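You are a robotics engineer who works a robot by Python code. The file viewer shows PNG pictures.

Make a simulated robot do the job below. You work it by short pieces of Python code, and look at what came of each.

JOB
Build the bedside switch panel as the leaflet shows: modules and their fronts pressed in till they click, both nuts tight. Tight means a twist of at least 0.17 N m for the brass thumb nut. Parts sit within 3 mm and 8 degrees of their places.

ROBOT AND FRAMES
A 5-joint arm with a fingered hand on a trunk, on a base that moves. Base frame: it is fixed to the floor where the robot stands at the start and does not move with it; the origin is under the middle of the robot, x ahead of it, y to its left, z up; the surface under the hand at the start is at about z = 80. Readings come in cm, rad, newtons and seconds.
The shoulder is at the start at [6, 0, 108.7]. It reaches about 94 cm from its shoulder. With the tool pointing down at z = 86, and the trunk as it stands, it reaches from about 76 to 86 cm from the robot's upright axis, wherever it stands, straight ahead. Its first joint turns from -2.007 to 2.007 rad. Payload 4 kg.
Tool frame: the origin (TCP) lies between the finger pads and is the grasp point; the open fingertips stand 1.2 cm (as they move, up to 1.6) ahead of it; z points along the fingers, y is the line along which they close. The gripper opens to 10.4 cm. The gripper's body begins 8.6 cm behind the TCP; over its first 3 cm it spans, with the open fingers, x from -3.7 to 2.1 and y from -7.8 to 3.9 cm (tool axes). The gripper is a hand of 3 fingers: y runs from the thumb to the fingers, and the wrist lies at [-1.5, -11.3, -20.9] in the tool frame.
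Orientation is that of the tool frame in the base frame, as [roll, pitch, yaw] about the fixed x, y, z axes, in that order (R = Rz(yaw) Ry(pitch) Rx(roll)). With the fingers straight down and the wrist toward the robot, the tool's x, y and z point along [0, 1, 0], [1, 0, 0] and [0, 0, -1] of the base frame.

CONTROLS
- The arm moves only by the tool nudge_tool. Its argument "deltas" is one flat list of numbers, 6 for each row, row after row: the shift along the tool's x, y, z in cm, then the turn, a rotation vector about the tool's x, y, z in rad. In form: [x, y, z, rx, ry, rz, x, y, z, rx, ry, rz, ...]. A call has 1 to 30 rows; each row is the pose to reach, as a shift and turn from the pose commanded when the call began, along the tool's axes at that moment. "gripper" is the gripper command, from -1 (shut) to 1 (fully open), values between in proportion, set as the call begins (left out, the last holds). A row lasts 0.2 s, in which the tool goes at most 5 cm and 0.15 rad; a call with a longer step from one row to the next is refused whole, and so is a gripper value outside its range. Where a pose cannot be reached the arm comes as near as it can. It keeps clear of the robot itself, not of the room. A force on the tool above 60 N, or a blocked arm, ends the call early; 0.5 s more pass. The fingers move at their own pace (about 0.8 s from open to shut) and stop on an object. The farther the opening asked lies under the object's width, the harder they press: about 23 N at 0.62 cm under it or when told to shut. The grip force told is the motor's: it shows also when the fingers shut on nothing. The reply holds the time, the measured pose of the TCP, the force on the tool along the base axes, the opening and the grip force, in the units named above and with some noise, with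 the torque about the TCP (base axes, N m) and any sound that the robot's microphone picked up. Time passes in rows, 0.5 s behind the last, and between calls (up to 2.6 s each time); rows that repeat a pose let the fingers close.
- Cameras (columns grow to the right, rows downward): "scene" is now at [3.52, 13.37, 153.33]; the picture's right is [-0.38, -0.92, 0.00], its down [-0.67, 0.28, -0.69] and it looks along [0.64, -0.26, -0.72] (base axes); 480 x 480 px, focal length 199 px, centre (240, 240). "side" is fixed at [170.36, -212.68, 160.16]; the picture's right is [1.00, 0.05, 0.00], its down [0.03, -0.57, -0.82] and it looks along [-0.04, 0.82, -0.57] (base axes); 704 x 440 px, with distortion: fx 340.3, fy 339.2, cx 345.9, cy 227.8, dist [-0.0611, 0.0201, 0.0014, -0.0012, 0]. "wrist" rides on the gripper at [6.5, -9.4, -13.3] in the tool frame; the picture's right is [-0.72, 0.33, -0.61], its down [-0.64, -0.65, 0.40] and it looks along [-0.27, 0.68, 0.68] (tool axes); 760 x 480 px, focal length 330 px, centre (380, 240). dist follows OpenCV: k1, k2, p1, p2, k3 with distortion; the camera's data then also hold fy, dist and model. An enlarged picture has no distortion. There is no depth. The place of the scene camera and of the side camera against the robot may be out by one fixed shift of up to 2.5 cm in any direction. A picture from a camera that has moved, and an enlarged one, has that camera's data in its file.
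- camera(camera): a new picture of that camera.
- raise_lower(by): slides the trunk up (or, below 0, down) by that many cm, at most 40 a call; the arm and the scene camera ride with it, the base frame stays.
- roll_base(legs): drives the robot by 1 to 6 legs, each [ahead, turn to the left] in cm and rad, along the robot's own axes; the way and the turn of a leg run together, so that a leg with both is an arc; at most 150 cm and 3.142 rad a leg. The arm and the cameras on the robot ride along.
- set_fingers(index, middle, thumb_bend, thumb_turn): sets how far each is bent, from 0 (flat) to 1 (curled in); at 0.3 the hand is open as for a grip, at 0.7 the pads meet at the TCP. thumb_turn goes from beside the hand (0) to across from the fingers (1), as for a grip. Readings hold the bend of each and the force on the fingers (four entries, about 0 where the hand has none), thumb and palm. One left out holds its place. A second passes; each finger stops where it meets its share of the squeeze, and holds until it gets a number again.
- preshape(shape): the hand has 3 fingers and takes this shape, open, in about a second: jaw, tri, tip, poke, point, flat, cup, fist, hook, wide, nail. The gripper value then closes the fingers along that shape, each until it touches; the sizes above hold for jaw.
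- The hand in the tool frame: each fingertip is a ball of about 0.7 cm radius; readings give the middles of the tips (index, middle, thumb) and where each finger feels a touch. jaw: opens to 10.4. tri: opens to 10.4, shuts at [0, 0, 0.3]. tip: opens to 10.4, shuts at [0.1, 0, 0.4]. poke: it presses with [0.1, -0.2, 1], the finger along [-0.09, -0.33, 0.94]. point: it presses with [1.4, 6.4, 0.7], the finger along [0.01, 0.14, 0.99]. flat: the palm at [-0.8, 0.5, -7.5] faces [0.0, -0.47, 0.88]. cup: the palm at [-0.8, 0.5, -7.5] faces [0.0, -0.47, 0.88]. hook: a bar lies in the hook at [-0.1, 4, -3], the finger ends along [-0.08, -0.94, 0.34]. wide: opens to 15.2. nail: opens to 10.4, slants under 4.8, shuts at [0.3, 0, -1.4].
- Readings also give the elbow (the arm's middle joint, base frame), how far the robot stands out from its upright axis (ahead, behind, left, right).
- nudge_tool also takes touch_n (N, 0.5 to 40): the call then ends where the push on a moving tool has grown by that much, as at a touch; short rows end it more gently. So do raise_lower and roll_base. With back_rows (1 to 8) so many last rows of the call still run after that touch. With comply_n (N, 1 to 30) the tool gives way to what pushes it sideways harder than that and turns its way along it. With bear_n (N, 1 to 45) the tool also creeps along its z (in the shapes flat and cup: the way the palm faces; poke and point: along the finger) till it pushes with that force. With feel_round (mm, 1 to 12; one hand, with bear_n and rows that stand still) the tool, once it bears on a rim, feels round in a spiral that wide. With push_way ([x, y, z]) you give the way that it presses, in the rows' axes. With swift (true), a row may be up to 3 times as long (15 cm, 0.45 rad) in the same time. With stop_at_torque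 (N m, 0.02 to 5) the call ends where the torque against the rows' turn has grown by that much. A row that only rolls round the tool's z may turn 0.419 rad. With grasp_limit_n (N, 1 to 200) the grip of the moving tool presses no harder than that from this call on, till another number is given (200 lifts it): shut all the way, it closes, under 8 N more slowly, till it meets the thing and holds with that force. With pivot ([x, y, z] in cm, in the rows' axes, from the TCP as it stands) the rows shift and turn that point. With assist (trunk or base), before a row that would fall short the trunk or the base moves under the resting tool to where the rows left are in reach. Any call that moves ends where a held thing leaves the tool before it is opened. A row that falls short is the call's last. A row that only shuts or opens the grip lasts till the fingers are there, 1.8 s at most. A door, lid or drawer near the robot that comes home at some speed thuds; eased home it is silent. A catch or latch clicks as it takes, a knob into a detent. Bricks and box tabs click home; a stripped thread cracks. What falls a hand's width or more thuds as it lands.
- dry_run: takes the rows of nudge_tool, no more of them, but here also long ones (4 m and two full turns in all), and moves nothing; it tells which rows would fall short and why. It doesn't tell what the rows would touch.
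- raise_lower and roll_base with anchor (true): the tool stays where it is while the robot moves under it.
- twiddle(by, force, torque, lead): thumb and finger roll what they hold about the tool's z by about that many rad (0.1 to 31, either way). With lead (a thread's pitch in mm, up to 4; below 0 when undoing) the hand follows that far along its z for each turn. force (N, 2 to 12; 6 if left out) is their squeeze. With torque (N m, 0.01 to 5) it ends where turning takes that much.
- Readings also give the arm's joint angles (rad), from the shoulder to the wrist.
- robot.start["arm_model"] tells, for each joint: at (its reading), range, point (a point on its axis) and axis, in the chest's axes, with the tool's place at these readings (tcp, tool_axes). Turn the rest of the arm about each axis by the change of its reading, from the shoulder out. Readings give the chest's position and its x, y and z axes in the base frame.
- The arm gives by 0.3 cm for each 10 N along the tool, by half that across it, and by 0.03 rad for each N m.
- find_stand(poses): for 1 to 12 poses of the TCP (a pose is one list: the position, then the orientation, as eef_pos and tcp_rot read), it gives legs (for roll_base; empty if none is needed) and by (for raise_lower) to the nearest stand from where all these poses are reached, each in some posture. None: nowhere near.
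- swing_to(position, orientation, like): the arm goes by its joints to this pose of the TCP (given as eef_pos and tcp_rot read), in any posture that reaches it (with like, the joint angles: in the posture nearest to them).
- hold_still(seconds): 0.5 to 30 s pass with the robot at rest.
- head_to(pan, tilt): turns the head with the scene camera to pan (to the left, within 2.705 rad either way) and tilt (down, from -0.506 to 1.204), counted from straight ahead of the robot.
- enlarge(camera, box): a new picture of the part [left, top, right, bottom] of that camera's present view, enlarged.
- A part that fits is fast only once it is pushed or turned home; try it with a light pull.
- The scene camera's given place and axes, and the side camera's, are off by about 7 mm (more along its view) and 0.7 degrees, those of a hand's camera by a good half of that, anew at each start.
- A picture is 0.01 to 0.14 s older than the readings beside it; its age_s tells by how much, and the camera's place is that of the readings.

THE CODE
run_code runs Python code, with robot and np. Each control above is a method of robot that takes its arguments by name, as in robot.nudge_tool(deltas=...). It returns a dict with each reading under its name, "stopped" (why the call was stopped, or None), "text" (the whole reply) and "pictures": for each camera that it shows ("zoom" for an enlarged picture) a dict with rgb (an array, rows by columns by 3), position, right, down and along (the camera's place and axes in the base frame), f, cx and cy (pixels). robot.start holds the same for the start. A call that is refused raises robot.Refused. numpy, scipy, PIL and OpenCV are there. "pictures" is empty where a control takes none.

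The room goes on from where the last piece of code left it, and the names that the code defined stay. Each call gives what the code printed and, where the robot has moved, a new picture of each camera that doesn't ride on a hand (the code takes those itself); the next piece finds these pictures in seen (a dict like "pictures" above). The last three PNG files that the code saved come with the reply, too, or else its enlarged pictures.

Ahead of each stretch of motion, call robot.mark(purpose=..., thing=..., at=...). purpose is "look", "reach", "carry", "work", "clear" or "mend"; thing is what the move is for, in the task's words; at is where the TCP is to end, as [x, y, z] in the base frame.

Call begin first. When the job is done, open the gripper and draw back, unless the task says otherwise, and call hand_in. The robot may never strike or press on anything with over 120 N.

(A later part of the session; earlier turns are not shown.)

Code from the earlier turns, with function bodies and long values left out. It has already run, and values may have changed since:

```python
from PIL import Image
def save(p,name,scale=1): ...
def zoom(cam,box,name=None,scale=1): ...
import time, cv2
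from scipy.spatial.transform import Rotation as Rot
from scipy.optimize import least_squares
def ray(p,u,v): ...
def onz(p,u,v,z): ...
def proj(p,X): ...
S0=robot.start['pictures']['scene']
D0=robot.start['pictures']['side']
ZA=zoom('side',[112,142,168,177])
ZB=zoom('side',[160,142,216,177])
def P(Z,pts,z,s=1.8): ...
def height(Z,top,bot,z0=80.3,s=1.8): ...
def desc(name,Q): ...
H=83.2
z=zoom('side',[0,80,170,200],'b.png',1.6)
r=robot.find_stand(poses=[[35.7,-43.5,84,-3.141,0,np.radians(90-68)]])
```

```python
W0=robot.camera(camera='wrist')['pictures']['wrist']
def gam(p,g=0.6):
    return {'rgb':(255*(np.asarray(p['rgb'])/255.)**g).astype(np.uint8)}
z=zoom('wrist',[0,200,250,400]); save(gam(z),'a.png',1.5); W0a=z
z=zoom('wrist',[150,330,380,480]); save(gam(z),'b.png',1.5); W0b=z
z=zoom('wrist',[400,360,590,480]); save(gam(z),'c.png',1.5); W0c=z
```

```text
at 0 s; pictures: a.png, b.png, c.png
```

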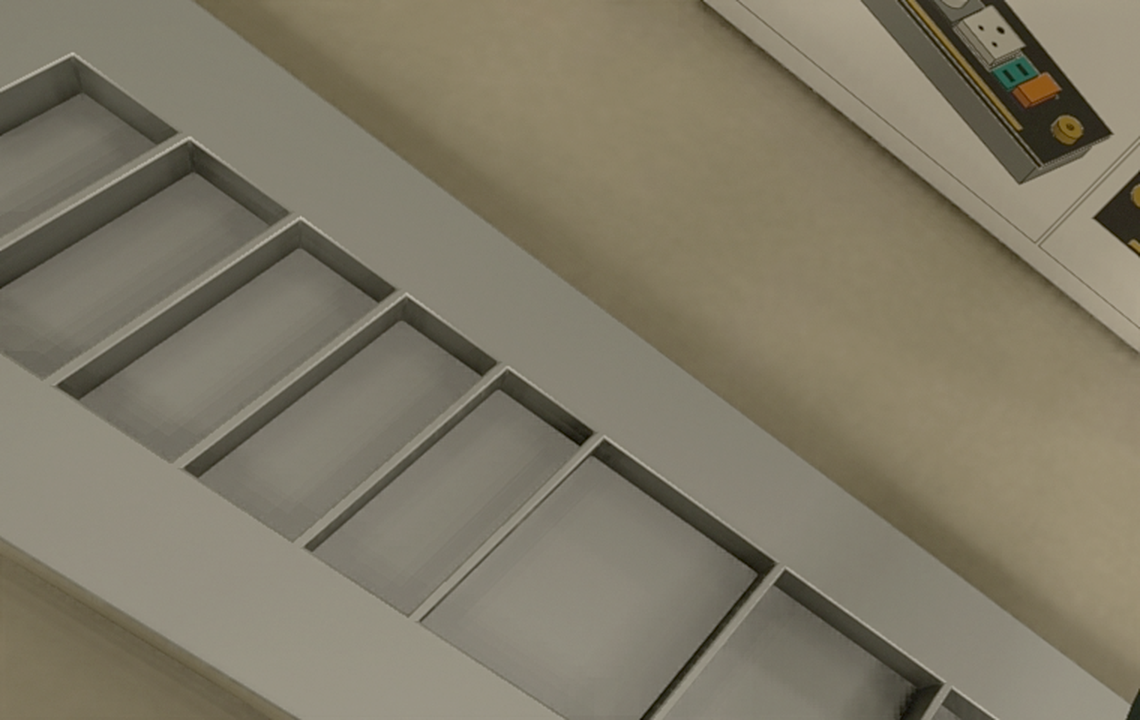

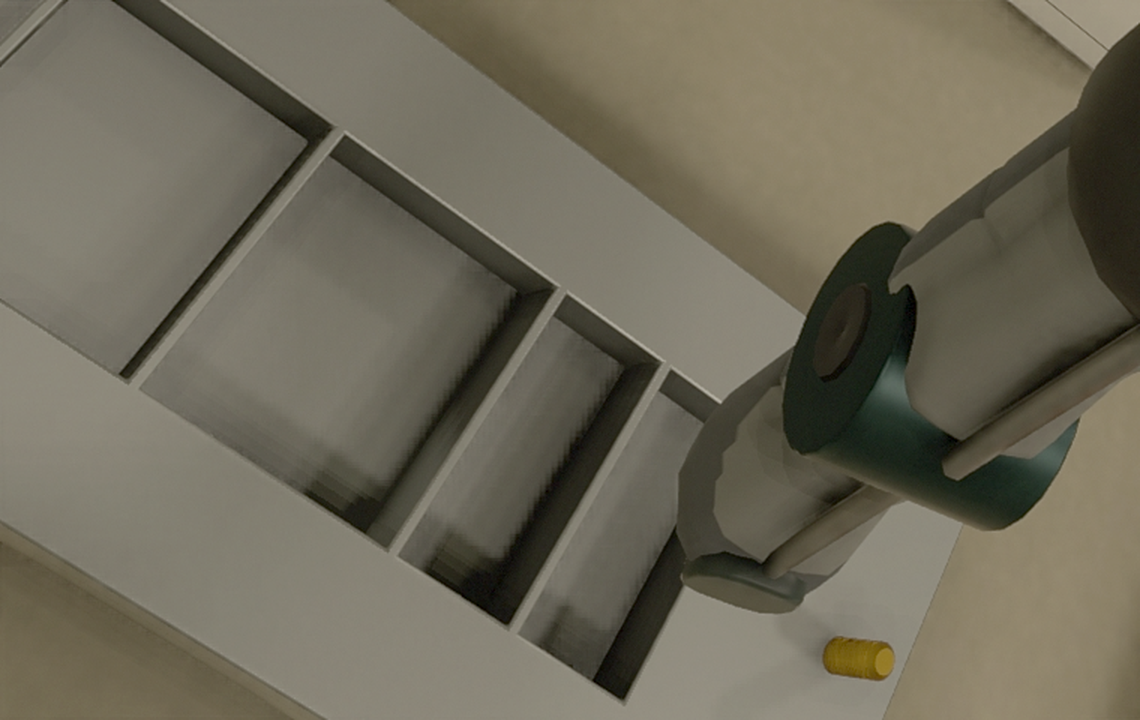

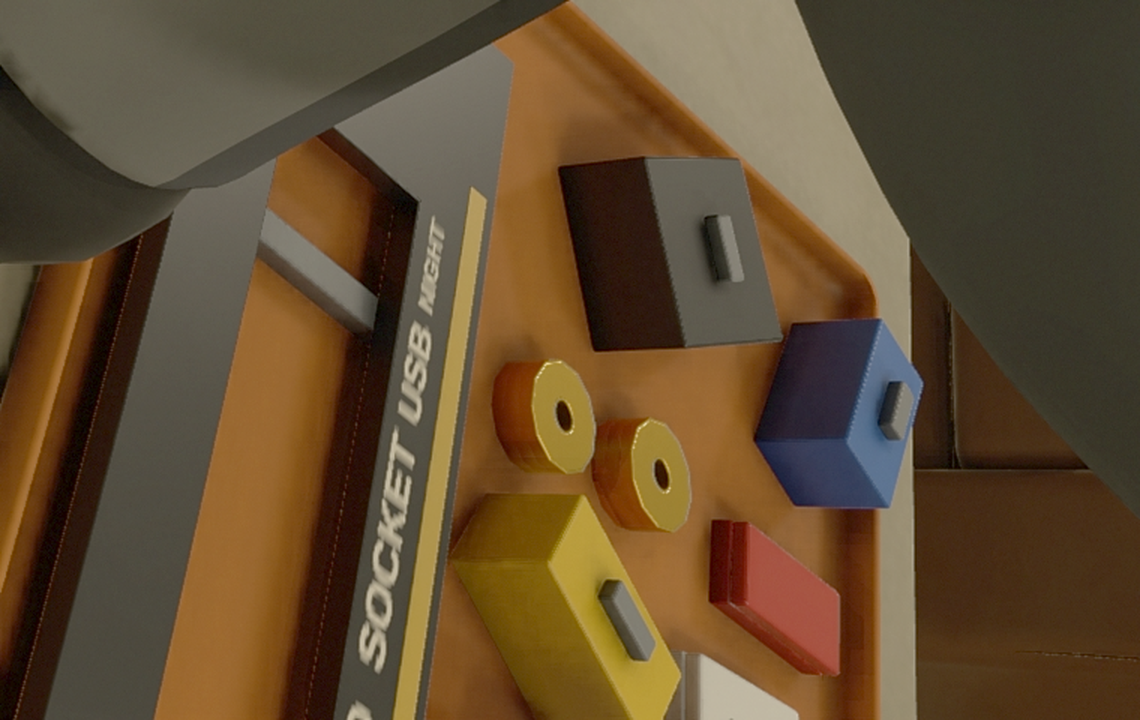

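```python
from scipy.ndimage import map_coordinates, gaussian_filter
def Pz(Z,pts,z,s=1.5): return np.array([onz(Z,(u+.5)/s-.5,(v+.5)/s-.5,z) for u,v in pts])
far=Pz(W0a,[(72,54),(190,139),(301,219),(406,295),(507,368),(603,437),(783,568),(950,689)],84)
near=Pz(W0a,[(53,386),(183,468),(304,547),(420,622)],84)
print(far,np.linalg.norm(np.diff(far,axis=0),axis=1)); print(near,np.linalg.norm(near-far[2:6],axis=1))
fr=Pz(W0a,[(178,132),(290,213),(396,289),(497,362),(594,432),(774,563)],84); print(np.linalg.norm(fr-far[:6],axis=1))
for t,b in zip(far,[(83,93),(197,171),(303,248)]):
    o,d=ray(W0a,b[0]/1.5,b[1]/1.5); s=np.dot(t[:2]-o[:2],d[:2])/np.dot(d[:2],d[:2]); print('floor z',o+s*d)
Q=Pz(W0b,[(343,133),(556,288),(567,291),(662,362),(670,365),(139,388),(388,549),(399,556),(510,627),(624,702)],84); print(Q)
print(Pz(W0b,[(835,655)],84),Pz(W0b,[(884,661)],85.6))
```

```text
[[55.92  21.496 84.   ]
 [55.795 18.979 84.   ]
 [55.672 16.493 84.   ]
 [55.543 14.024 84.   ]
 [55.416 11.54  84.   ]
 [55.297  9.078 84.   ]
 [55.028  4.13  84.   ]
 [54.768 -0.851 84.   ]] [2.52  2.489 2.472 2.487 2.465 4.955 4.987]
[[51.086 16.715 84.   ]
 [50.992 14.215 84.   ]
 [50.864 11.724 84.   ]
 [50.745  9.219 84.   ]] [4.591 4.555 4.556 4.554]
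[2.286 2.269 2.252 2.255 2.252 4.72 ]
floor z [55.925 21.492 82.192]
floor z [55.826 18.953 82.294]
floor z [55.701 16.461 82.22 ]
[[55.041  4.117 84.   ]
 [54.783 -0.647 84.   ]
 [54.839 -0.856 84.   ]
 [54.691 -3.134 84.   ]
 [54.721 -3.302 84.   ]
 [50.501  4.31  84.   ]
 [50.274 -0.452 84.   ]
 [50.265 -0.671 84.   ]
 [50.165 -2.94  84.   ]
 [50.034 -5.388 84.   ]]
[[52.142 -8.823 84.   ]] [[52.172 -8.92  85.6  ]]
at 0 s; pictures: none, as the robot has not moved
```

```python
z=zoom('side',[80,190,170,270])
print('wheel',Pz(z,[(625,560)],0,1.6))
for h in (15,18,21,24): print(h,Pz(z,[(365,345),(458,405),(640,412)],h,1.6).round(1).tolist())
z=zoom('side',[0,80,170,200])
def tri(*rays):
    A=np.zeros((3,3)); b=np.zeros(3)
    for o,d in rays:
        M=np.eye(3)-np.outer(d,d); A+=M; b+=M@o
    X=np.linalg.solve(A,b); return X,[float(np.linalg.norm(np.cross(X-o,d))) for o,d in rays]
# towel bar end
print('bar end',tri(ray(S0,91,274),ray(D0,215,95)))
print('bar mount',tri(ray(S0,66,284),ray(D0,212,93)))
print('leaflet top left',tri(ray(S0,132.5,195.5),ray(D0,238,90)))
zs=zoom('side',[150,70,290,170],'a.png',1.6)
zc=zoom('scene',[0,240,240,480]); save(gam(zc),'b.png',2)
print('wall base',[onz(S0,*uv,0).round(1) for uv in [(163,480),(160,420),(160,390)]])
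for yy in (10,20,30): 
    o,d=ray(z,285/1.6,285/1.6); print('sink tip',o+d*(yy-o[1])/d[1])
```

```text
wheel [[ -1.486 -25.179   0.   ]]
15 [[-25.0, -15.2, 15.0], [-11.4, -23.4, 15.0], [4.5, -23.6, 15.0]]
18 [[-20.9, -19.3, 18.0], [-7.6, -27.3, 18.0], [8.0, -27.5, 18.0]]
21 [[-16.9, -23.4, 21.0], [-3.9, -31.2, 21.0], [11.4, -31.4, 21.0]]
24 [[-12.9, -27.5, 24.0], [-0.1, -35.1, 24.0], [14.8, -35.3, 24.0]]
bar end (array([58.2  , 45.697, 97.74 ]), [1.0507100763499952, 1.05071007635])
bar mount (array([54.604, 51.033, 98.87 ]), [0.01915626088214063, 0.01915626088213142])
leaflet top left (array([ 84.085,  27.421, 106.67 ]), [0.3894999508397986, 0.38949995083979433])
wall base [array([ 1.2, 55.6,  0. ]), array([24.5, 54.2,  0. ]), array([38.7, 52.5,  0. ])]
sink tip [-62.119  10.     84.918]
sink tip [-72.559  20.     81.539]
sink tip [-82.999  30.     78.16 ]
at 0 s; pictures: a.png, b.png
```

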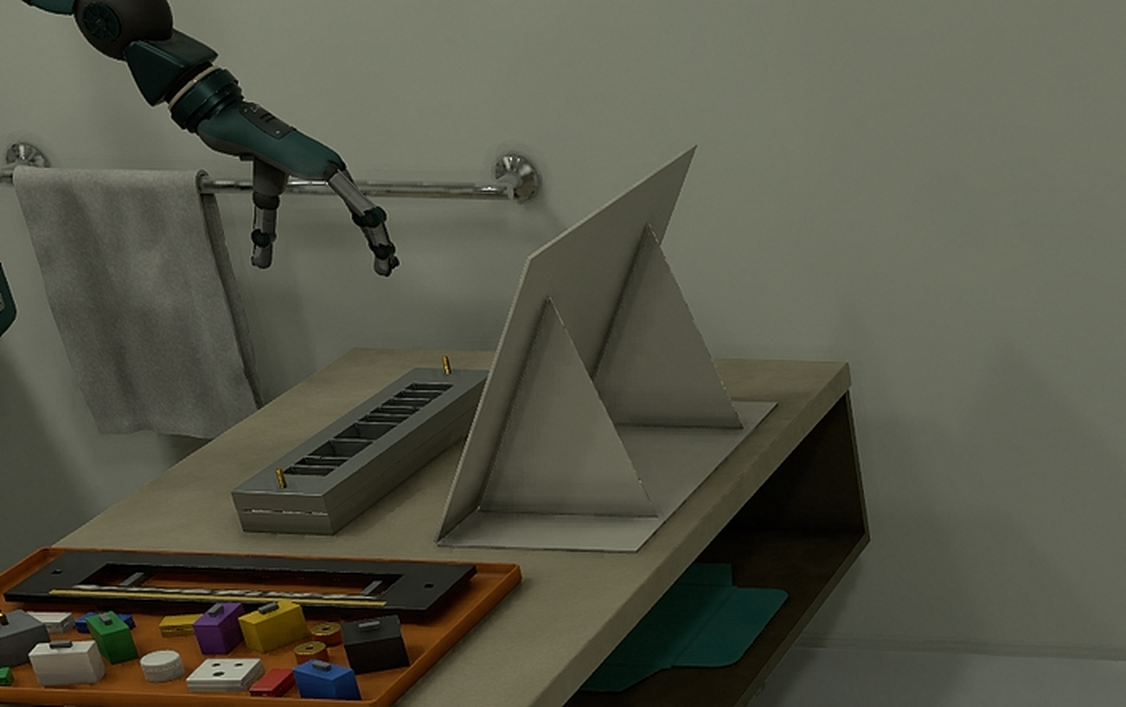

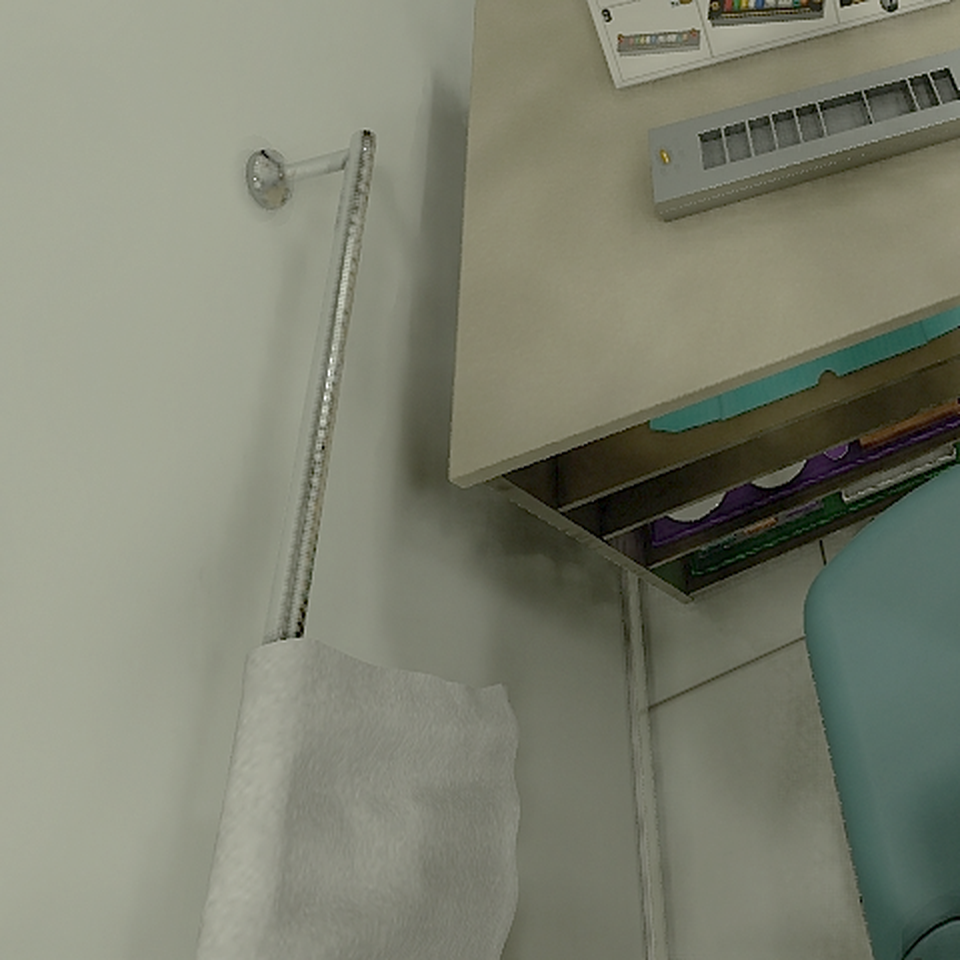

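```python
z=zoom('side',[0,0,300,300])
def ony(p,u,v,y):
    o,d=ray(p,u,v); return o+d*(y-o[1])/d[1]
for uv in [(168,128),(318,130),(340,140),(360,230)]: print('mirror/tiles',ony(z,uv[0]/1.6,uv[1]/1.6,56).round(1))
for uv in [(25,577),(290,447)]: print('shelf',onz(z,uv[0]/1.6,uv[1]/1.6,10).round(1))
for uv in [(428,657),(538,661),(555,630),(565,640),(1090,672)]: print('desk foot/bed',onz(z,uv[0]/1.6,uv[1]/1.6,0).round(1))
print('leaflet foot',Pz(zs,[(438,543),(637,551),(777,403)],80,1.6), onz(S0,153.5,262,80),onz(S0,240.5,239,80))
print('sofa',onz(D0,160,372,60),onz(D0,195,374,60))
print('chest of drawers',onz(S0,385,245,0),onz(S0,479,325,0))
zz=zoom('side',[20,60,120,160]); save(gam(zz),'a.png',1.5)
```

```text
mirror/tiles [-70.3  56.  127.7]
mirror/tiles [-20.   56.  127.4]
mirror/tiles [-13.8  56.  124.6]
mirror/tiles [-17.9  56.   96.7]
shelf [-108.3  -32.7   10. ]
shelf [-82.1  56.8  10. ]
desk foot/bed [ 31.2 -52.    0. ]
desk foot/bed [ 64.9 -52.    0. ]
desk foot/bed [ 64.7 -38.2   0. ]
desk foot/bed [ 69.5 -42.6   0. ]
desk foot/bed [228.5 -48.4   0. ]
leaflet foot [[ 67.058 -11.445  80.   ]
 [ 86.396 -12.478  80.   ]
 [ 87.308  30.375  80.   ]] [70.293 28.887 80.   ] [ 68.568 -13.79   80.   ]
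sofa [ 107.082 -154.069   60.   ] [ 118.833 -153.975   60.   ]
chest of drawers [  74.18  -178.986    0.   ] [ -12.761 -175.64     0.   ]
at 0 s; pictures: a.png
```

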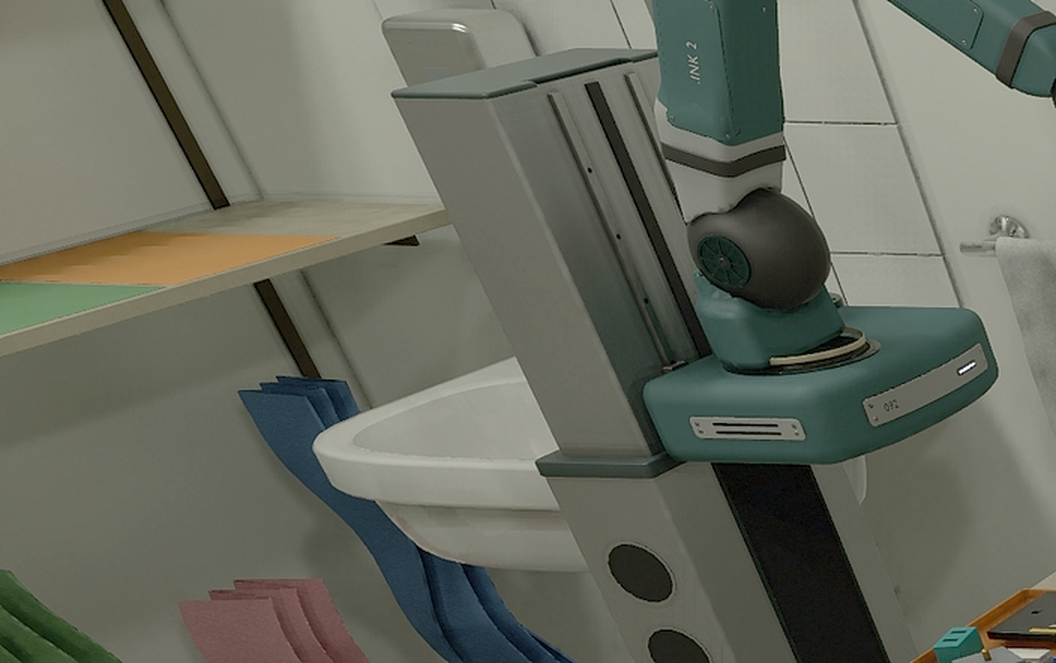

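```python
robot.mark(purpose='look',thing='free floor beside the basin',at=[56.3,1.6,102.0])
r=robot.head_to(pan=2.2,tilt=1.05); print(r['text'])
S1=robot.camera(camera='scene')['pictures']['scene']; save(gam(S1),'a.png',2); print({k:v for k,v in S1.items() if k!='rgb'})
```

```text
clock: 2.7
eef_pos: [56.33, 1.57, 102.03]
tcp_rot: [-3.141, 0.001, 1.571]
contact_force: [0.2, 0.1, -0.3]
moment: [-0.01, 0.03, 0.0]
width: 10.37
grasp_force: 0.1
shape: jaw
bend: [0.3, 0.3, 0.3, 0.97]
finger forces: [0.0, 0.1, 0.0, 0.0, 0.0, 0.0]
fingertips: [[0.63, 5.91, 0.33], [-1.09, 5.92, 0.39], [0.03, -5.83, 0.25]]
joint angles: [0.0, 0.15, 0.0, 2.082, 0.0, 0.264, 0.0]
elbow: [14.71, 0.04, 141.67]
trunk travel left (down, up): [-60.0, 39.0]
robot x, y, heading: [0.26, -0.08, 0.005]
stands out: [64.0, 28.6, 32.6, 32.6]
chest position: [0.18, -0.02, 108.76]
chest axes: [[1.0, 0.0, 0.0], [0.0, 1.0, -0.0001], [0.0, 0.0001, 1.0]]
head pan, tilt: [2.199, 1.051]
{'position': array([-10.88,  24.01, 151.09]), 'right': array([ 0.809,  0.588, -0.   ]), 'down': array([ 0.51 , -0.702, -0.497]), 'along': array([-0.292,  0.402, -0.868]), 'f': 198.8, 'cx': 240.0, 'cy': 240.0, 'age_s': 0.118}
at 3 s; pictures: scene, side, a.png
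```

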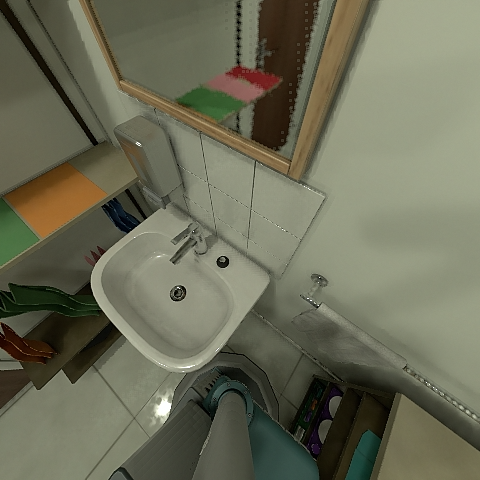

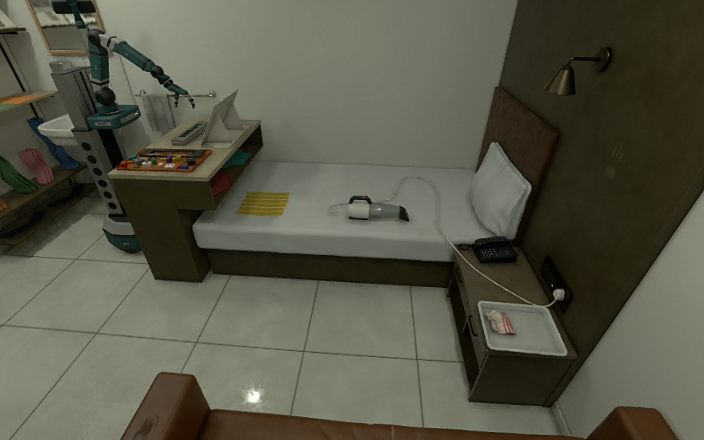

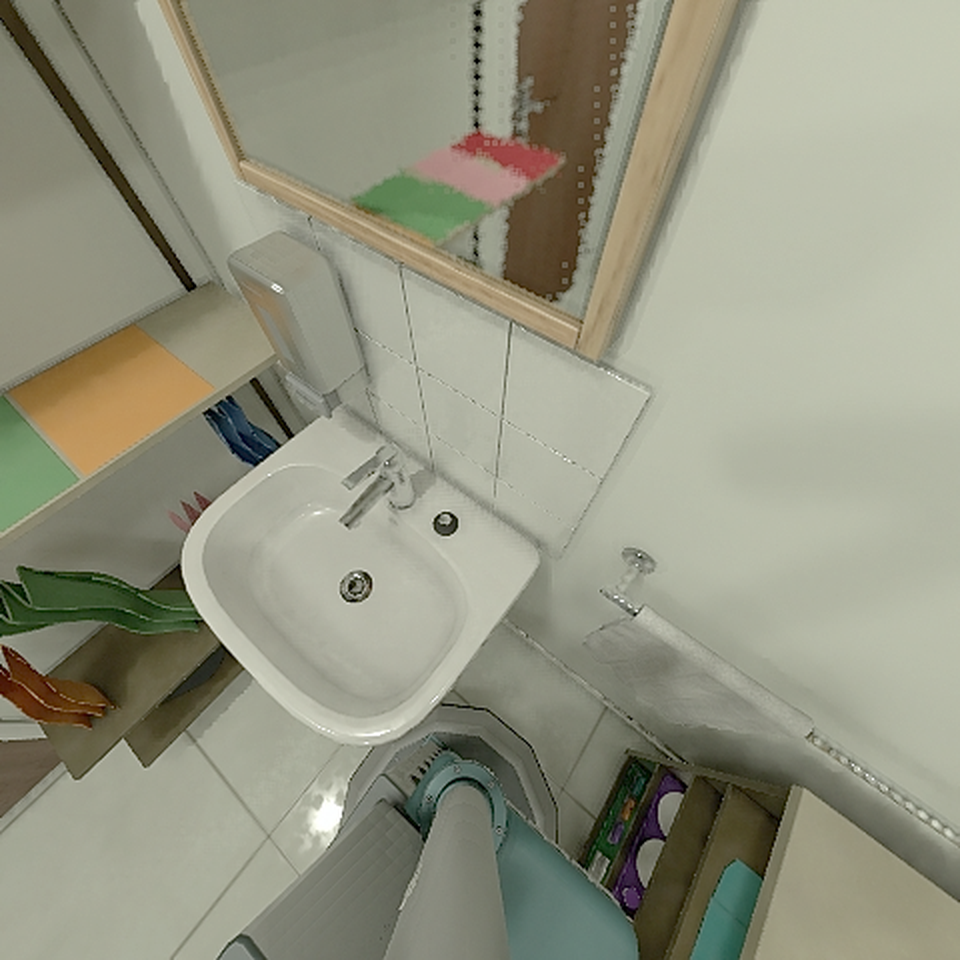

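```python
for zz_ in (83,86):
  print(zz_,[onz(S1,u/2,v/2,zz_)[:2].round(1).tolist() for u,v in [(540,555),(480,645),(440,700),(405,733),(370,744),(335,738),(295,712),(205,615),(182,560),(200,515),(330,415)]])
print('base',[onz(S1,u/2,v/2,18)[:2].round(1).tolist() for u,v in [(440,703),(487,707),(527,735),(552,785),(557,830),(352,775),(338,830)]])
print('platform',[onz(S1,u/2,v/2,96)[:2].round(1).tolist() for u,v in [(505,835),(570,868),(630,915),(640,955),(410,800)]])
print('platform0',[onz(S0,u/2,v/2,96)[:2].round(1).tolist() for u,v in [(403,790),(415,760),(440,735),(565,680),(690,770),(720,825),(430,940)]])
print('column',[onz(S1,u/2,v/2,120)[:2].round(1).tolist() for u,v in [(225,950),(240,935)]],[onz(S1,u/2,v/2,30)[:2].round(1).tolist() for u,v in [(385,797),(375,815)]])
print('column0',[onz(S0,u/2,v/2,123)[:2].round(1).tolist() for u,v in [(955,803),(895,850),(915,880),(830,958)]])
print('towel',onz(S1,645/2,605/2,98),onz(S1,812/2,735/2,98),onz(S1,585/2,645/2,70))
print('desk',onz(S1,797/2,787/2,80),onz(S1,765/2,955/2,80),onz(S1,627/2,750/2,0),onz(S1,582/2,860/2,0))
print('wall',onz(S1,510/2,625/2,0),onz(S1,665/2,755/2,0))
```

```text
83 [[-16.1, 49.4], [-16.0, 31.1], [-16.3, 21.3], [-17.8, 15.1], [-21.0, 11.1], [-25.6, 8.7], [-32.7, 7.5], [-55.5, 8.1], [-66.9, 11.4], [-71.9, 18.5], [-69.9, 49.6]]
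86 [[-15.9, 48.3], [-15.8, 30.7], [-16.1, 21.4], [-17.5, 15.5], [-20.5, 11.7], [-24.9, 9.4], [-31.7, 8.2], [-53.5, 8.8], [-64.4, 11.9], [-69.3, 18.8], [-67.3, 48.5]]
base [[-21.1, 18.2], [-9.4, 25.4], [3.7, 26.4], [15.3, 20.9], [21.1, 13.6], [-29.7, -9.1], [-24.4, -19.4]]
platform [[-1.9, 16.1], [4.9, 17.9], [11.4, 18.4], [13.3, 16.5], [-11.9, 12.5]]
platform0 [[12.1, 19.3], [14.3, 17.3], [15.6, 13.7], [15.2, -3.9], [1.0, -12.3], [-4.0, -11.8], [0.1, 19.9]]
column [[-15.3, 6.8], [-15.1, 7.7]] [[-18.5, -4.5], [-18.1, -8.4]]
column0 [[-5.1, -13.6], [-5.0, -8.2], [-6.2, -7.9], [-6.3, -1.2]]
towel [-0.322 46.079 98.   ] [20.892 43.835 98.   ] [-0.848 44.119 70.   ]
desk [31.509 42.704 80.   ] [32.728 23.295 80.   ] [33.369 41.946  0.   ] [34.41  10.777  0.   ]
wall [-17.416  51.482   0.   ] [43.581 47.76   0.   ]
at 3 s; pictures: none, as the robot has not moved
```

```python
AM=robot.start['arm_model']
IDX=[0,1,3,5,6]
PT=np.array(AM['point'])[IDX]; AX=np.array(AM['axis'])[IDX]; AX/=np.linalg.norm(AX,axis=1)[:,None]; Q0=np.array(AM['at'])[IDX]
RT0=Rot.from_matrix(np.array(AM['tool_axes']).T).as_matrix(); PT0=np.array(AM['tcp'])
QR=np.array(AM['range'])[IDX]
def fk(q):
    R=np.eye(3); p=np.zeros(3)
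    for i in range(5):
        Ri=Rot.from_rotvec(AX[i]*(q[i]-Q0[i])).as_matrix()
        p=p+R@(PT[i]-Ri@PT[i]); R=R@Ri
    return R@PT0+p, R@RT0
A_T=RT0.T@AX[4]; W_T=RT0.T@(PT[3]-PT0); print(A_T,W_T)
def pose(r): return np.array(r['eef_pos'],float), Rot.from_euler('xyz',r['tcp_rot']).as_matrix()
last=r
for d in ([0.5,0,0,0,0,0],[1,0,0,0,0,0],[2,0,0,0,0,0],[4,0,0,0,0,0],[0,0,0,0,0,0.02],[0,0,0,0,0,0.05],[0,0,0,0,0,0.1],[0,0,0,0,0.05,0],[0,0,0,0,0,0]):
    t=robot.dry_run(deltas=d); print(d,t['text'])
print(t.keys())
zz=zoom('side',[20,60,120,160])
for h in (118,121,124,127): print(h,Pz(zz,[(392,92),(510,92),(575,48),(655,50)],h).round(1).tolist())
for h in (86,88,90): print(h,Pz(zz,[(660,455),(830,463),(990,390)],h).round(1).tolist())
```

```text
[0.    0.602 0.799] [ -1.509 -11.34  -20.921]
[0.5, 0, 0, 0, 0, 0] every row is in reach
fingertips at the last pose, as now bent (base frame): [[62.2, 2.6, 101.6], [62.3, 0.9, 101.5], [50.5, 2.0, 101.7]]
[1, 0, 0, 0, 0, 0] every row is in reach
fingertips at the last pose, as now bent (base frame): [[62.2, 3.1, 101.6], [62.3, 1.4, 101.5], [50.5, 2.5, 101.7]]
[2, 0, 0, 0, 0, 0] every row is in reach
fingertips at the last pose, as now bent (base frame): [[62.2, 4.1, 101.6], [62.3, 2.4, 101.5], [50.5, 3.5, 101.7]]
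[4, 0, 0, 0, 0, 0] would fall short: row 1 (row 1: the arm can't take that pose from this posture; short by 2.2 cm and 0.017 rad; no clear posture reaches the last pose from here; it does with the tool turned by [0.0, 0.524, 0.0] rad about the base axes; with assist the robot looks for a place from which the rows are in reach)
fingertips at the last pose, as now bent (base frame): [[62.2, 6.1, 101.6], [62.3, 4.4, 101.5], [50.5, 5.5, 101.7]]
[0, 0, 0, 0, 0, 0.02] every row is in reach
fingertips at the last pose, as now bent (base frame): [[62.2, 2.0, 101.6], [62.3, 0.3, 101.5], [50.5, 1.7, 101.7]]
[0, 0, 0, 0, 0, 0.05] every row is in reach
fingertips at the last pose, as now bent (base frame): [[62.2, 1.9, 101.6], [62.2, 0.2, 101.5], [50.5, 1.8, 101.7]]
[0, 0, 0, 0, 0, 0.1] would fall short: row 1 (row 1: the arm can't take that pose from this posture; short by 0.2 cm and 0.07 rad; no clear posture reaches the last pose from here; it does with the tool turned by [0.052, 0.524, 0.0] rad about the base axes; with assist the robot looks for a place from which the rows are in reach)
fingertips at the last pose, as now bent (base frame): [[62.2, 1.6, 101.6], [62.2, -0.1, 101.5], [50.5, 2.1, 101.7]]
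[0, 0, 0, 0, 0.05, 0] every row is in reach
fingertips at the last pose, as now bent (base frame): [[62.2, 2.2, 101.7], [62.3, 0.5, 101.5], [50.5, 1.6, 101.7]]
[0, 0, 0, 0, 0, 0] every row is in reach
fingertips at the last pose, as now bent (base frame): [[62.2, 2.1, 101.6], [62.3, 0.4, 101.5], [50.5, 1.5, 101.7]]
dict_keys(['stopped', 'text', 'every row is in reach', 'fingertips at the last pose, as now bent (base frame)', 'pictures'])
118 [[-52.3, 30.3, 118.0], [-39.3, 30.9, 118.0], [-53.4, 59.7, 118.0], [-42.6, 58.8, 118.0]]
121 [[-36.4, 13.0, 121.0], [-24.4, 13.6, 121.0], [-37.4, 40.3, 121.0], [-27.5, 39.5, 121.0]]
124 [[-20.6, -4.3, 124.0], [-9.5, -3.7, 124.0], [-21.5, 20.9, 124.0], [-12.3, 20.1, 124.0]]
127 [[-4.7, -21.6, 127.0], [5.5, -21.1, 127.0], [-5.6, 1.6, 127.0], [2.8, 0.8, 127.0]]
86 [[-19.7, 6.7, 86.0], [0.4, 5.0, 86.0], [2.8, 31.7, 86.0]]
88 [[-14.6, 0.8, 88.0], [5.0, -0.8, 88.0], [7.4, 25.1, 88.0]]
90 [[-9.5, -5.1, 90.0], [9.6, -6.7, 90.0], [11.9, 18.5, 90.0]]
at 3 s; pictures: scene, side, 049_zoom.png
```

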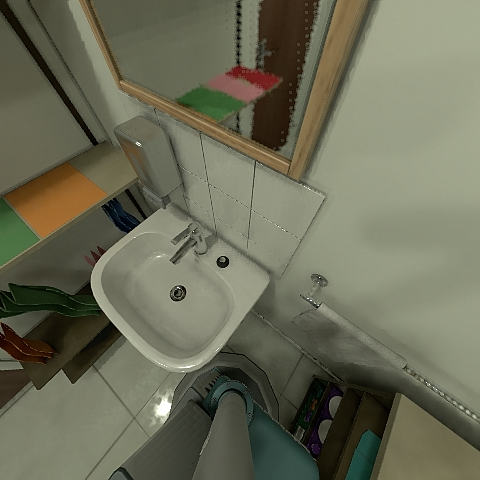

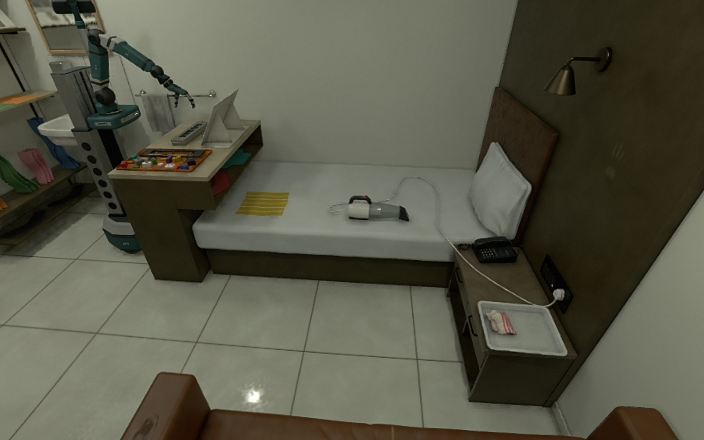

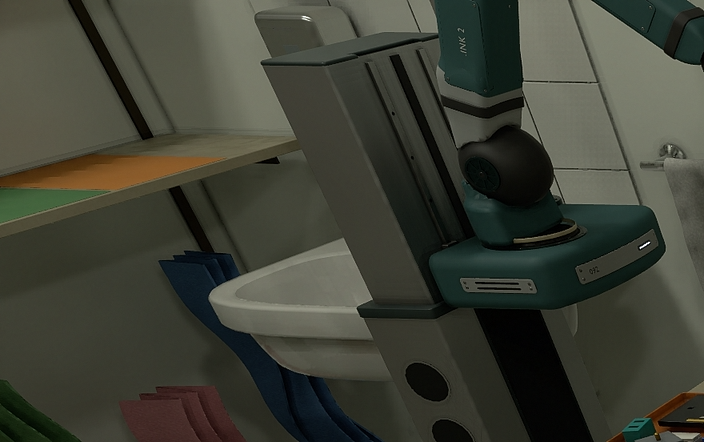

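```python
from PIL import ImageDraw
def overlay(p,segs=(),pts=(),circ=(),name='a.png',scale=1.5,g=0.6,crop=None):
    im=Image.fromarray(gam(p,g)['rgb']); im=im.resize((int(im.width*scale),int(im.height*scale)),Image.LANCZOS); d=ImageDraw.Draw(im)
    f=lambda uv:(uv+.5)*scale-.5
    for s in segs:
        uv=f(proj(p,np.array(s[:2]))); d.line([tuple(uv[0]),tuple(uv[1])],fill=(255,0,255),width=1)
    for X in pts:
        u,v=f(proj(p,X)[0]); d.line([(u-5,v),(u+5,v)],fill=(0,255,255)); d.line([(u,v-5),(u,v+5)],fill=(0,255,255))
    for X,rad in circ:
        X=np.array(X); n=X-p['position']; L=np.linalg.norm(n); n/=L; a=np.cross(n,[0.3,0.2,1]); a/=np.linalg.norm(a); b=np.cross(n,a)
        th=np.linspace(0,2*np.pi,60); uv=f(proj(p,X+rad*(np.outer(np.cos(th),a)+np.outer(np.sin(th),b))))
        d.line([tuple(x) for x in uv],fill=(0,255,0))
    if name: im.save(name)
    return im
p0,R0=pose(last); tips=np.array(last['fingertips'])@R0.T+p0
print(proj(W0,tips))
Cn=R0.T@(W0['position']-p0); Rn=R0.T@np.c_[W0['right'],W0['down'],W0['along']]; print(Cn,Rn)
T1=zoom('wrist',[350,195,477,275]); overlay(T1,pts=tips,circ=[(t,0.7) for t in tips],name='a.png',g=0.45)
T2=zoom('wrist',[250,390,377,470]); overlay(T2,pts=tips,circ=[(t,0.7) for t in tips],name='b.png',g=0.45)
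T3=zoom('side',[168,85,202,110]); overlay(T3,pts=tips,circ=[(t,0.7) for t in tips],name='c.png',g=0.45)
```

```text
[[394.22  228.788]
 [412.16  246.03 ]
 [320.01  420.763]]
[  6.519  -9.396 -13.191] [[-0.72  -0.64  -0.268]
 [ 0.325 -0.652  0.685]
 [-0.614  0.406  0.677]]
at 3 s; pictures: a.png, b.png, c.png
```

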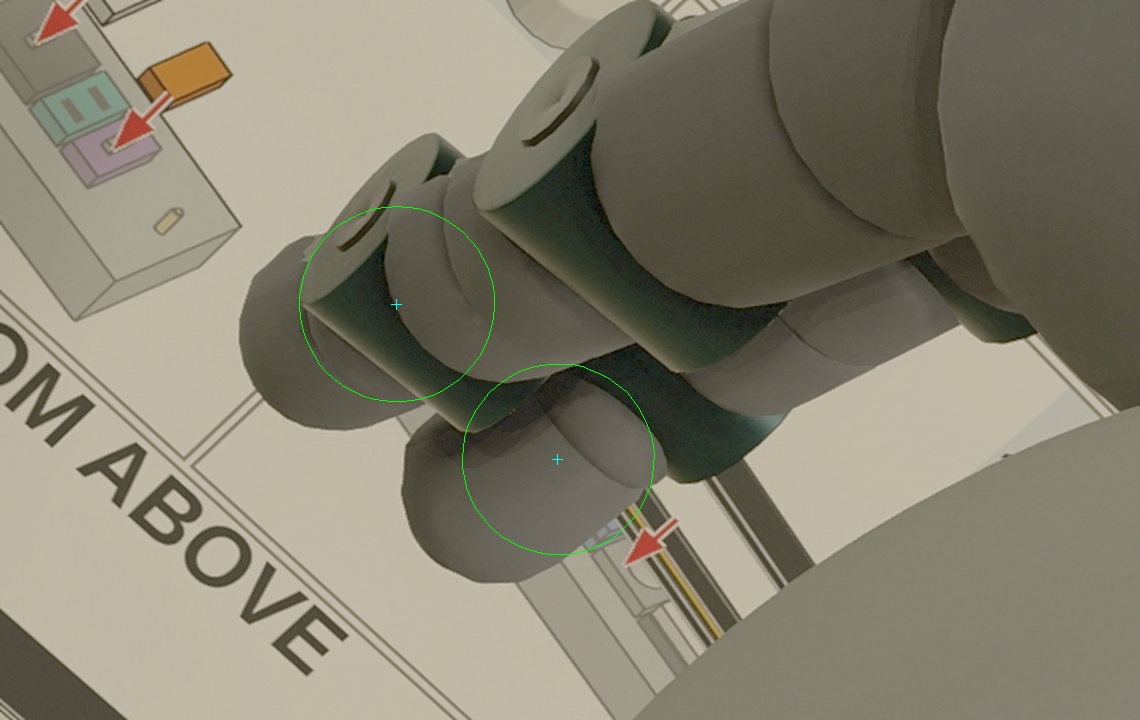

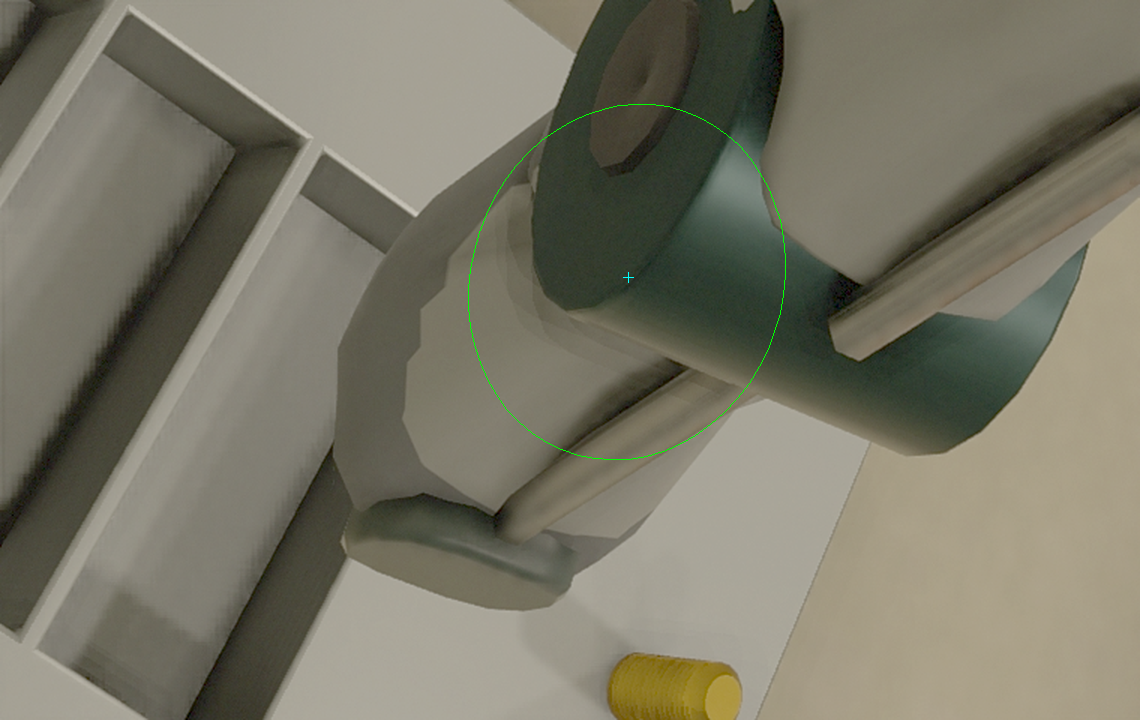

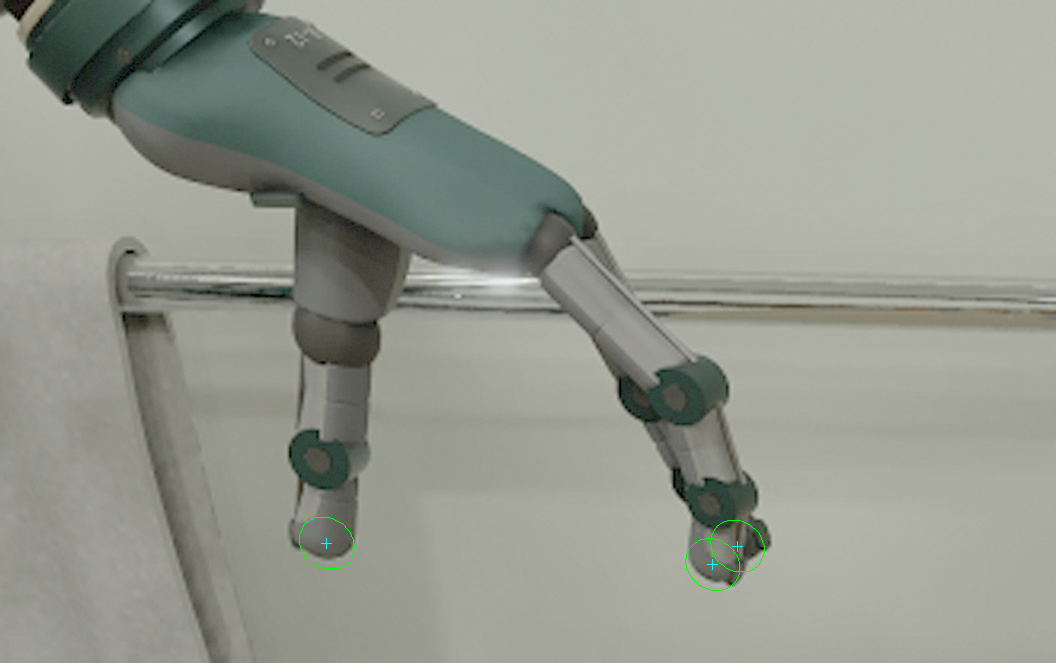

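```python
LOG=[]
def upd(r,show=True):
    global last
    if 'eef_pos' in r: last=r
    if show:
        keys=['clock','eef_pos','contact_force','moment','width','grasp_force']
        print(' | '.join('%s %s'%(k,r.get(k)) for k in keys),'| stopped:',r.get('stopped'))
        std={'stopped','text','clock','eef_pos','tcp_rot','contact_force','moment','width','grasp_force','shape','bend','finger forces','fingertips','joint angles','elbow','trunk travel left (down, up)','robot x, y, heading','stands out','chest position','chest axes','head pan, tilt','pictures'}
        ex={k:v for k,v in r.items() if k not in std}
        if ex: print('   ',ex)
    return r
def qnow(r=None): return np.array((r or last)['joint angles'])[IDX]
def chest(r=None):
    r=r or last; Rc=Rot.from_matrix(np.array(r['chest axes']).T).as_matrix(); p,_=fk(qnow(r))
    return np.array(r['eef_pos'])-Rc@p, Rc
def fkw(q,ch=None):
    pc,Rc=ch or chest(); p,R=fk(q); return pc+Rc@p, Rc@R
def Rz(a): return Rot.from_rotvec([0,0,a]).as_matrix()
def Rtool(gamma,t=0,pitch=0):
    # closing line at azimuth gamma, tilt t about it
    B=np.array([[0,1,0],[1,0,0],[0,0,-1.]]).T
    return Rz(gamma)@B@Rot.from_rotvec([pitch,0,0]).as_matrix()@Rot.from_rotvec([0,t,0]).as_matrix()
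def qguess(p,ch):
    pc,Rc=ch; l=Rc.T@(np.array(p)-pc)-np.array([6,0,0]); return np.array([-np.arctan2(l[1],l[0]),0.6,1.6,0.3,0])
def ik_grasp(p,gamma,ch=None,pitch=0):
    ch=ch or chest(); yd=np.array([np.cos(gamma)*np.cos(pitch),np.sin(gamma)*np.cos(pitch),-np.sin(pitch)])
    def f(q):
        pp,R=fkw(q,ch); return np.r_[pp-p,30*(R[:,1]-yd)]
    s=least_squares(f,qguess(p,ch)); return s.x, np.linalg.norm(s.fun)
def ik_pose(p,Rt,ch=None,w=(10,10,100),pt=np.zeros(3)):
    # point pt (tool frame) goes exactly to p; orientation nearest to Rt, yaw weighted most
    ch=ch or chest()
    def f(q):
        pp,R=fkw(q,ch); return np.r_[100*(pp+R@pt-p),np.array(w)*Rot.from_matrix(R@Rt.T).as_rotvec()]
    s=least_squares(f,qguess(p,ch)); pp,R=fkw(s.x,ch); return s.x, Rot.from_matrix(R@Rt.T).as_rotvec(), np.linalg.norm(pp+R@pt-p)
def ik_p(p,phi,q7,q0,ch):
    def mk(x): return np.array([x[0],x[1],x[2],phi-x[1]-x[2],q7])
    s=least_squares(lambda x:fkw(mk(x),ch)[0]-p,q0[:3]); return mk(s.x), np.linalg.norm(s.fun)
def inlim(q): return bool(np.all(q>QR[:,0]+0.01) and np.all(q<QR[:,1]-0.01))
def plan(qs,vmax=4.0,wmax=0.12,blend=3.0,vend=0.6,acc=1.3,ch=None,q0=None):
    ch=ch or chest(); q0=qnow() if q0 is None else q0
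    K=np.array([np.r_[fkw(q,ch)[0],q[1]+q[2]+q[3],q[4]] for q in [q0]+list(qs)])
    pts=[K[0]]
    for i in range(1,len(K)-1):
        a=np.linalg.norm(K[i,:3]-K[i-1,:3]); b=np.linalg.norm(K[i+1,:3]-K[i,:3])
        A=K[i]+(K[i-1]-K[i])*min(0.45,blend/max(a,1e-6)); B=K[i]+(K[i+1]-K[i])*min(0.45,blend/max(b,1e-6))
        for s in np.linspace(0,1,8): pts.append((1-s)**2*A+2*s*(1-s)*K[i]+s*s*B)
    pts.append(K[-1]); pts=np.array(pts)
    dense=[pts[0]]
    for a,b in zip(pts[:-1],pts[1:]):
        n=max(1,int(np.linalg.norm(b[:3]-a[:3])/2))
        for s in np.linspace(0,1,n+1)[1:]: dense.append(a+(b-a)*s)
    qq=[q0]; 
    for k in dense[1:]:
        q,e=ik_p(k[:3],k[3],k[4],qq[-1],ch); assert e<0.05,('unreachable',k,e); assert inlim(q),('limit',q); qq.append(q)
    T=[fk(q) for q in qq]
    ds=[max(np.linalg.norm(b[0]-a[0]),np.linalg.norm(Rot.from_matrix(a[1].T@b[1]).as_rotvec())*vmax/wmax,1e-6) for a,b in zip(T[:-1],T[1:])]
    S=np.r_[0,np.cumsum(ds)]; L=S[-1]
    n=1
    while True:
        v=np.array([min(vmax,acc*(i+1),vend+acc*(n-1-i)) for i in range(n)])
        if v.sum()>=L: break
        n+=1
    s=np.cumsum(v)*L/v.sum(); dense=np.array(dense); qq=np.array(qq); out=[]
    for x in s:
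        k=np.array([np.interp(x,S,dense[:,j]) for j in range(5)]); qg=np.array([np.interp(x,S,qq[:,j]) for j in range(5)])
        out.append(ik_p(k[:3],k[3],k[4],qg,ch)[0])
    return out
def rows(qs,q0=None):
    p0,R0=fk(qnow() if q0 is None else q0); out=[]
    for q in qs:
        p,R=fk(q); out+=list(R0.T@(p-p0))+list(Rot.from_matrix(R0.T@R).as_rotvec())
    return [round(float(x),4) for x in out]
def go(qs,dry=False,hold=0,pk={},**kw):
    path=plan(qs,**pk); path+= [path[-1]]*hold; d=rows(path)
    assert len(path)<=30,len(path)
    if dry:
        print(len(path),robot.dry_run(deltas=d)['text']); return
    return upd(robot.nudge_tool(deltas=d,**kw))
def tiltof(R): return np.degrees(np.arcsin(R[2,0]))
def gv(w): return float(np.clip(2*w/10.4-1,-1,1))
q,e=ik_grasp(np.array([35.0,-43.5,92]),np.radians(-68)); print(q,e,tiltof(fkw(q)[1]))
go([q],dry=True)
```

```text
[ 1.024  0.388  2.114 -0.016  0.204] 6.354366560875221e-12 7.088374990142901
16 every row is in reach
fingertips at the last pose, as now bent (base frame): [[37.9, -48.7, 91.7], [36.3, -49.4, 91.4], [32.9, -38.0, 91.7]]
at 3 s; pictures: scene, side
```

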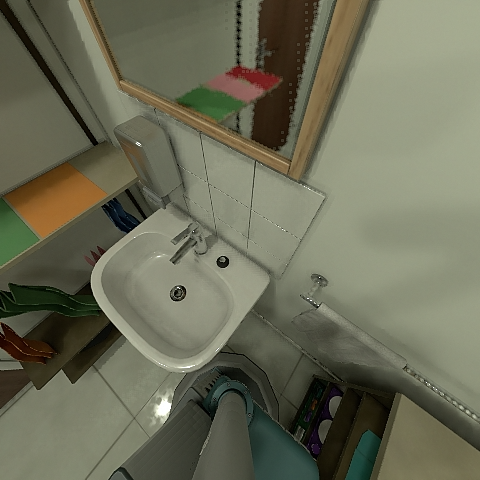

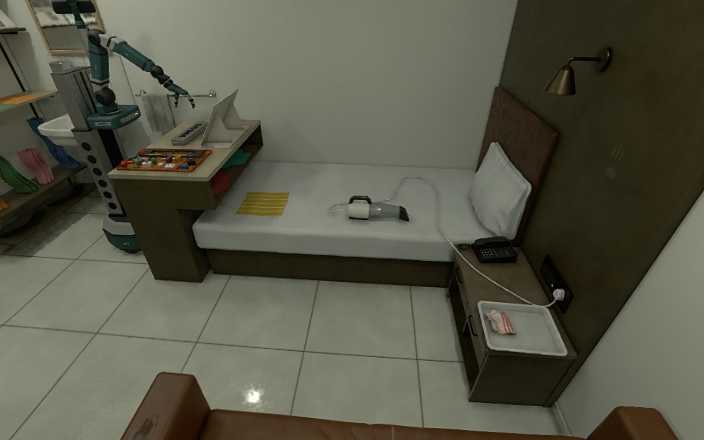

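```python
def tag(p,cam):
    p=dict(p); p['cam']=cam; p['read']={k:v for k,v in last.items() if k not in('pictures','text')}; return p
def snap(cam='wrist'):
    p=tag(robot.camera(camera=cam)['pictures'][cam],cam); return p
def zoomt(cam,box): return tag(zoom(cam,[float(b) for b in box]),cam)
def tiles(cam,nx,ny,size):
    w,h=size; return [zoomt(cam,[i*w/nx,j*h/ny,(i+1)*w/nx,(j+1)*h/ny]) for j in range(ny) for i in range(nx)]
V0=dict(full=snap(),tiles=tiles('wrist',4,4,(760,480)),tips=[tag(T1,'wrist'),tag(T2,'wrist')])
robot.mark(purpose='look',thing='leaflet and tray',at=[56.3,1.6,102.0])
upd(robot.head_to(pan=-0.55,tilt=0.8))
robot.mark(purpose='reach',thing='red module',at=[35.7,-43.5,82.8])
go([q]); print(last['text']); print('wanted',q)
V1=dict(full=snap(),tiles=tiles('wrist',4,4,(760,480))); save(gam(V1['full']),'a.png',1.5)
```

```text
clock 5.6 | eef_pos [56.33, 1.57, 102.03] | contact_force [-0.1, 0.4, 0.0] | moment [-0.01, -0.02, 0.02] | width 10.37 | grasp_force 0.0 | stopped: None
clock 9.1 | eef_pos [35.21, -43.39, 91.84] | contact_force [-0.7, 0.4, -0.6] | moment [0.04, 0.02, 0.0] | width 10.37 | grasp_force 0.0 | stopped: None
    {"joints allow a turn about the tool's z of": [0.0, 0.0]}
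clock: 9.1
eef_pos: [35.21, -43.39, 91.84]
tcp_rot: [-3.141, -0.126, 0.385]
contact_force: [-0.7, 0.4, -0.6]
moment: [0.04, 0.02, 0.0]
width: 10.37
grasp_force: 0.0
shape: jaw
bend: [0.3, 0.3, 0.3, 0.97]
finger forces: [0.0, 0.1, 0.0, 0.0, 0.1, 0.0]
fingertips: [[0.63, 5.91, 0.33], [-1.09, 5.92, 0.39], [0.03, -5.83, 0.25]]
joint angles: [1.021, 0.387, 0.0, 2.115, 0.0, -0.016, 0.206]
elbow: [14.42, -13.87, 138.8]
joints allow a turn about the tool's z of: [0.0, 0.0]
trunk travel left (down, up): [-60.0, 39.0]
robot x, y, heading: [0.26, -0.08, 0.005]
stands out: [39.0, 28.6, 32.6, 51.4]
chest position: [0.18, -0.03, 108.76]
chest axes: [[1.0, 0.0, 0.0], [0.0, 1.0, 0.0], [0.0, 0.0, 1.0]]
head pan, tilt: [-0.55, 0.799]
wanted [ 1.024  0.388  2.114 -0.016  0.204]
at 9 s; pictures: scene, side, a.png
```

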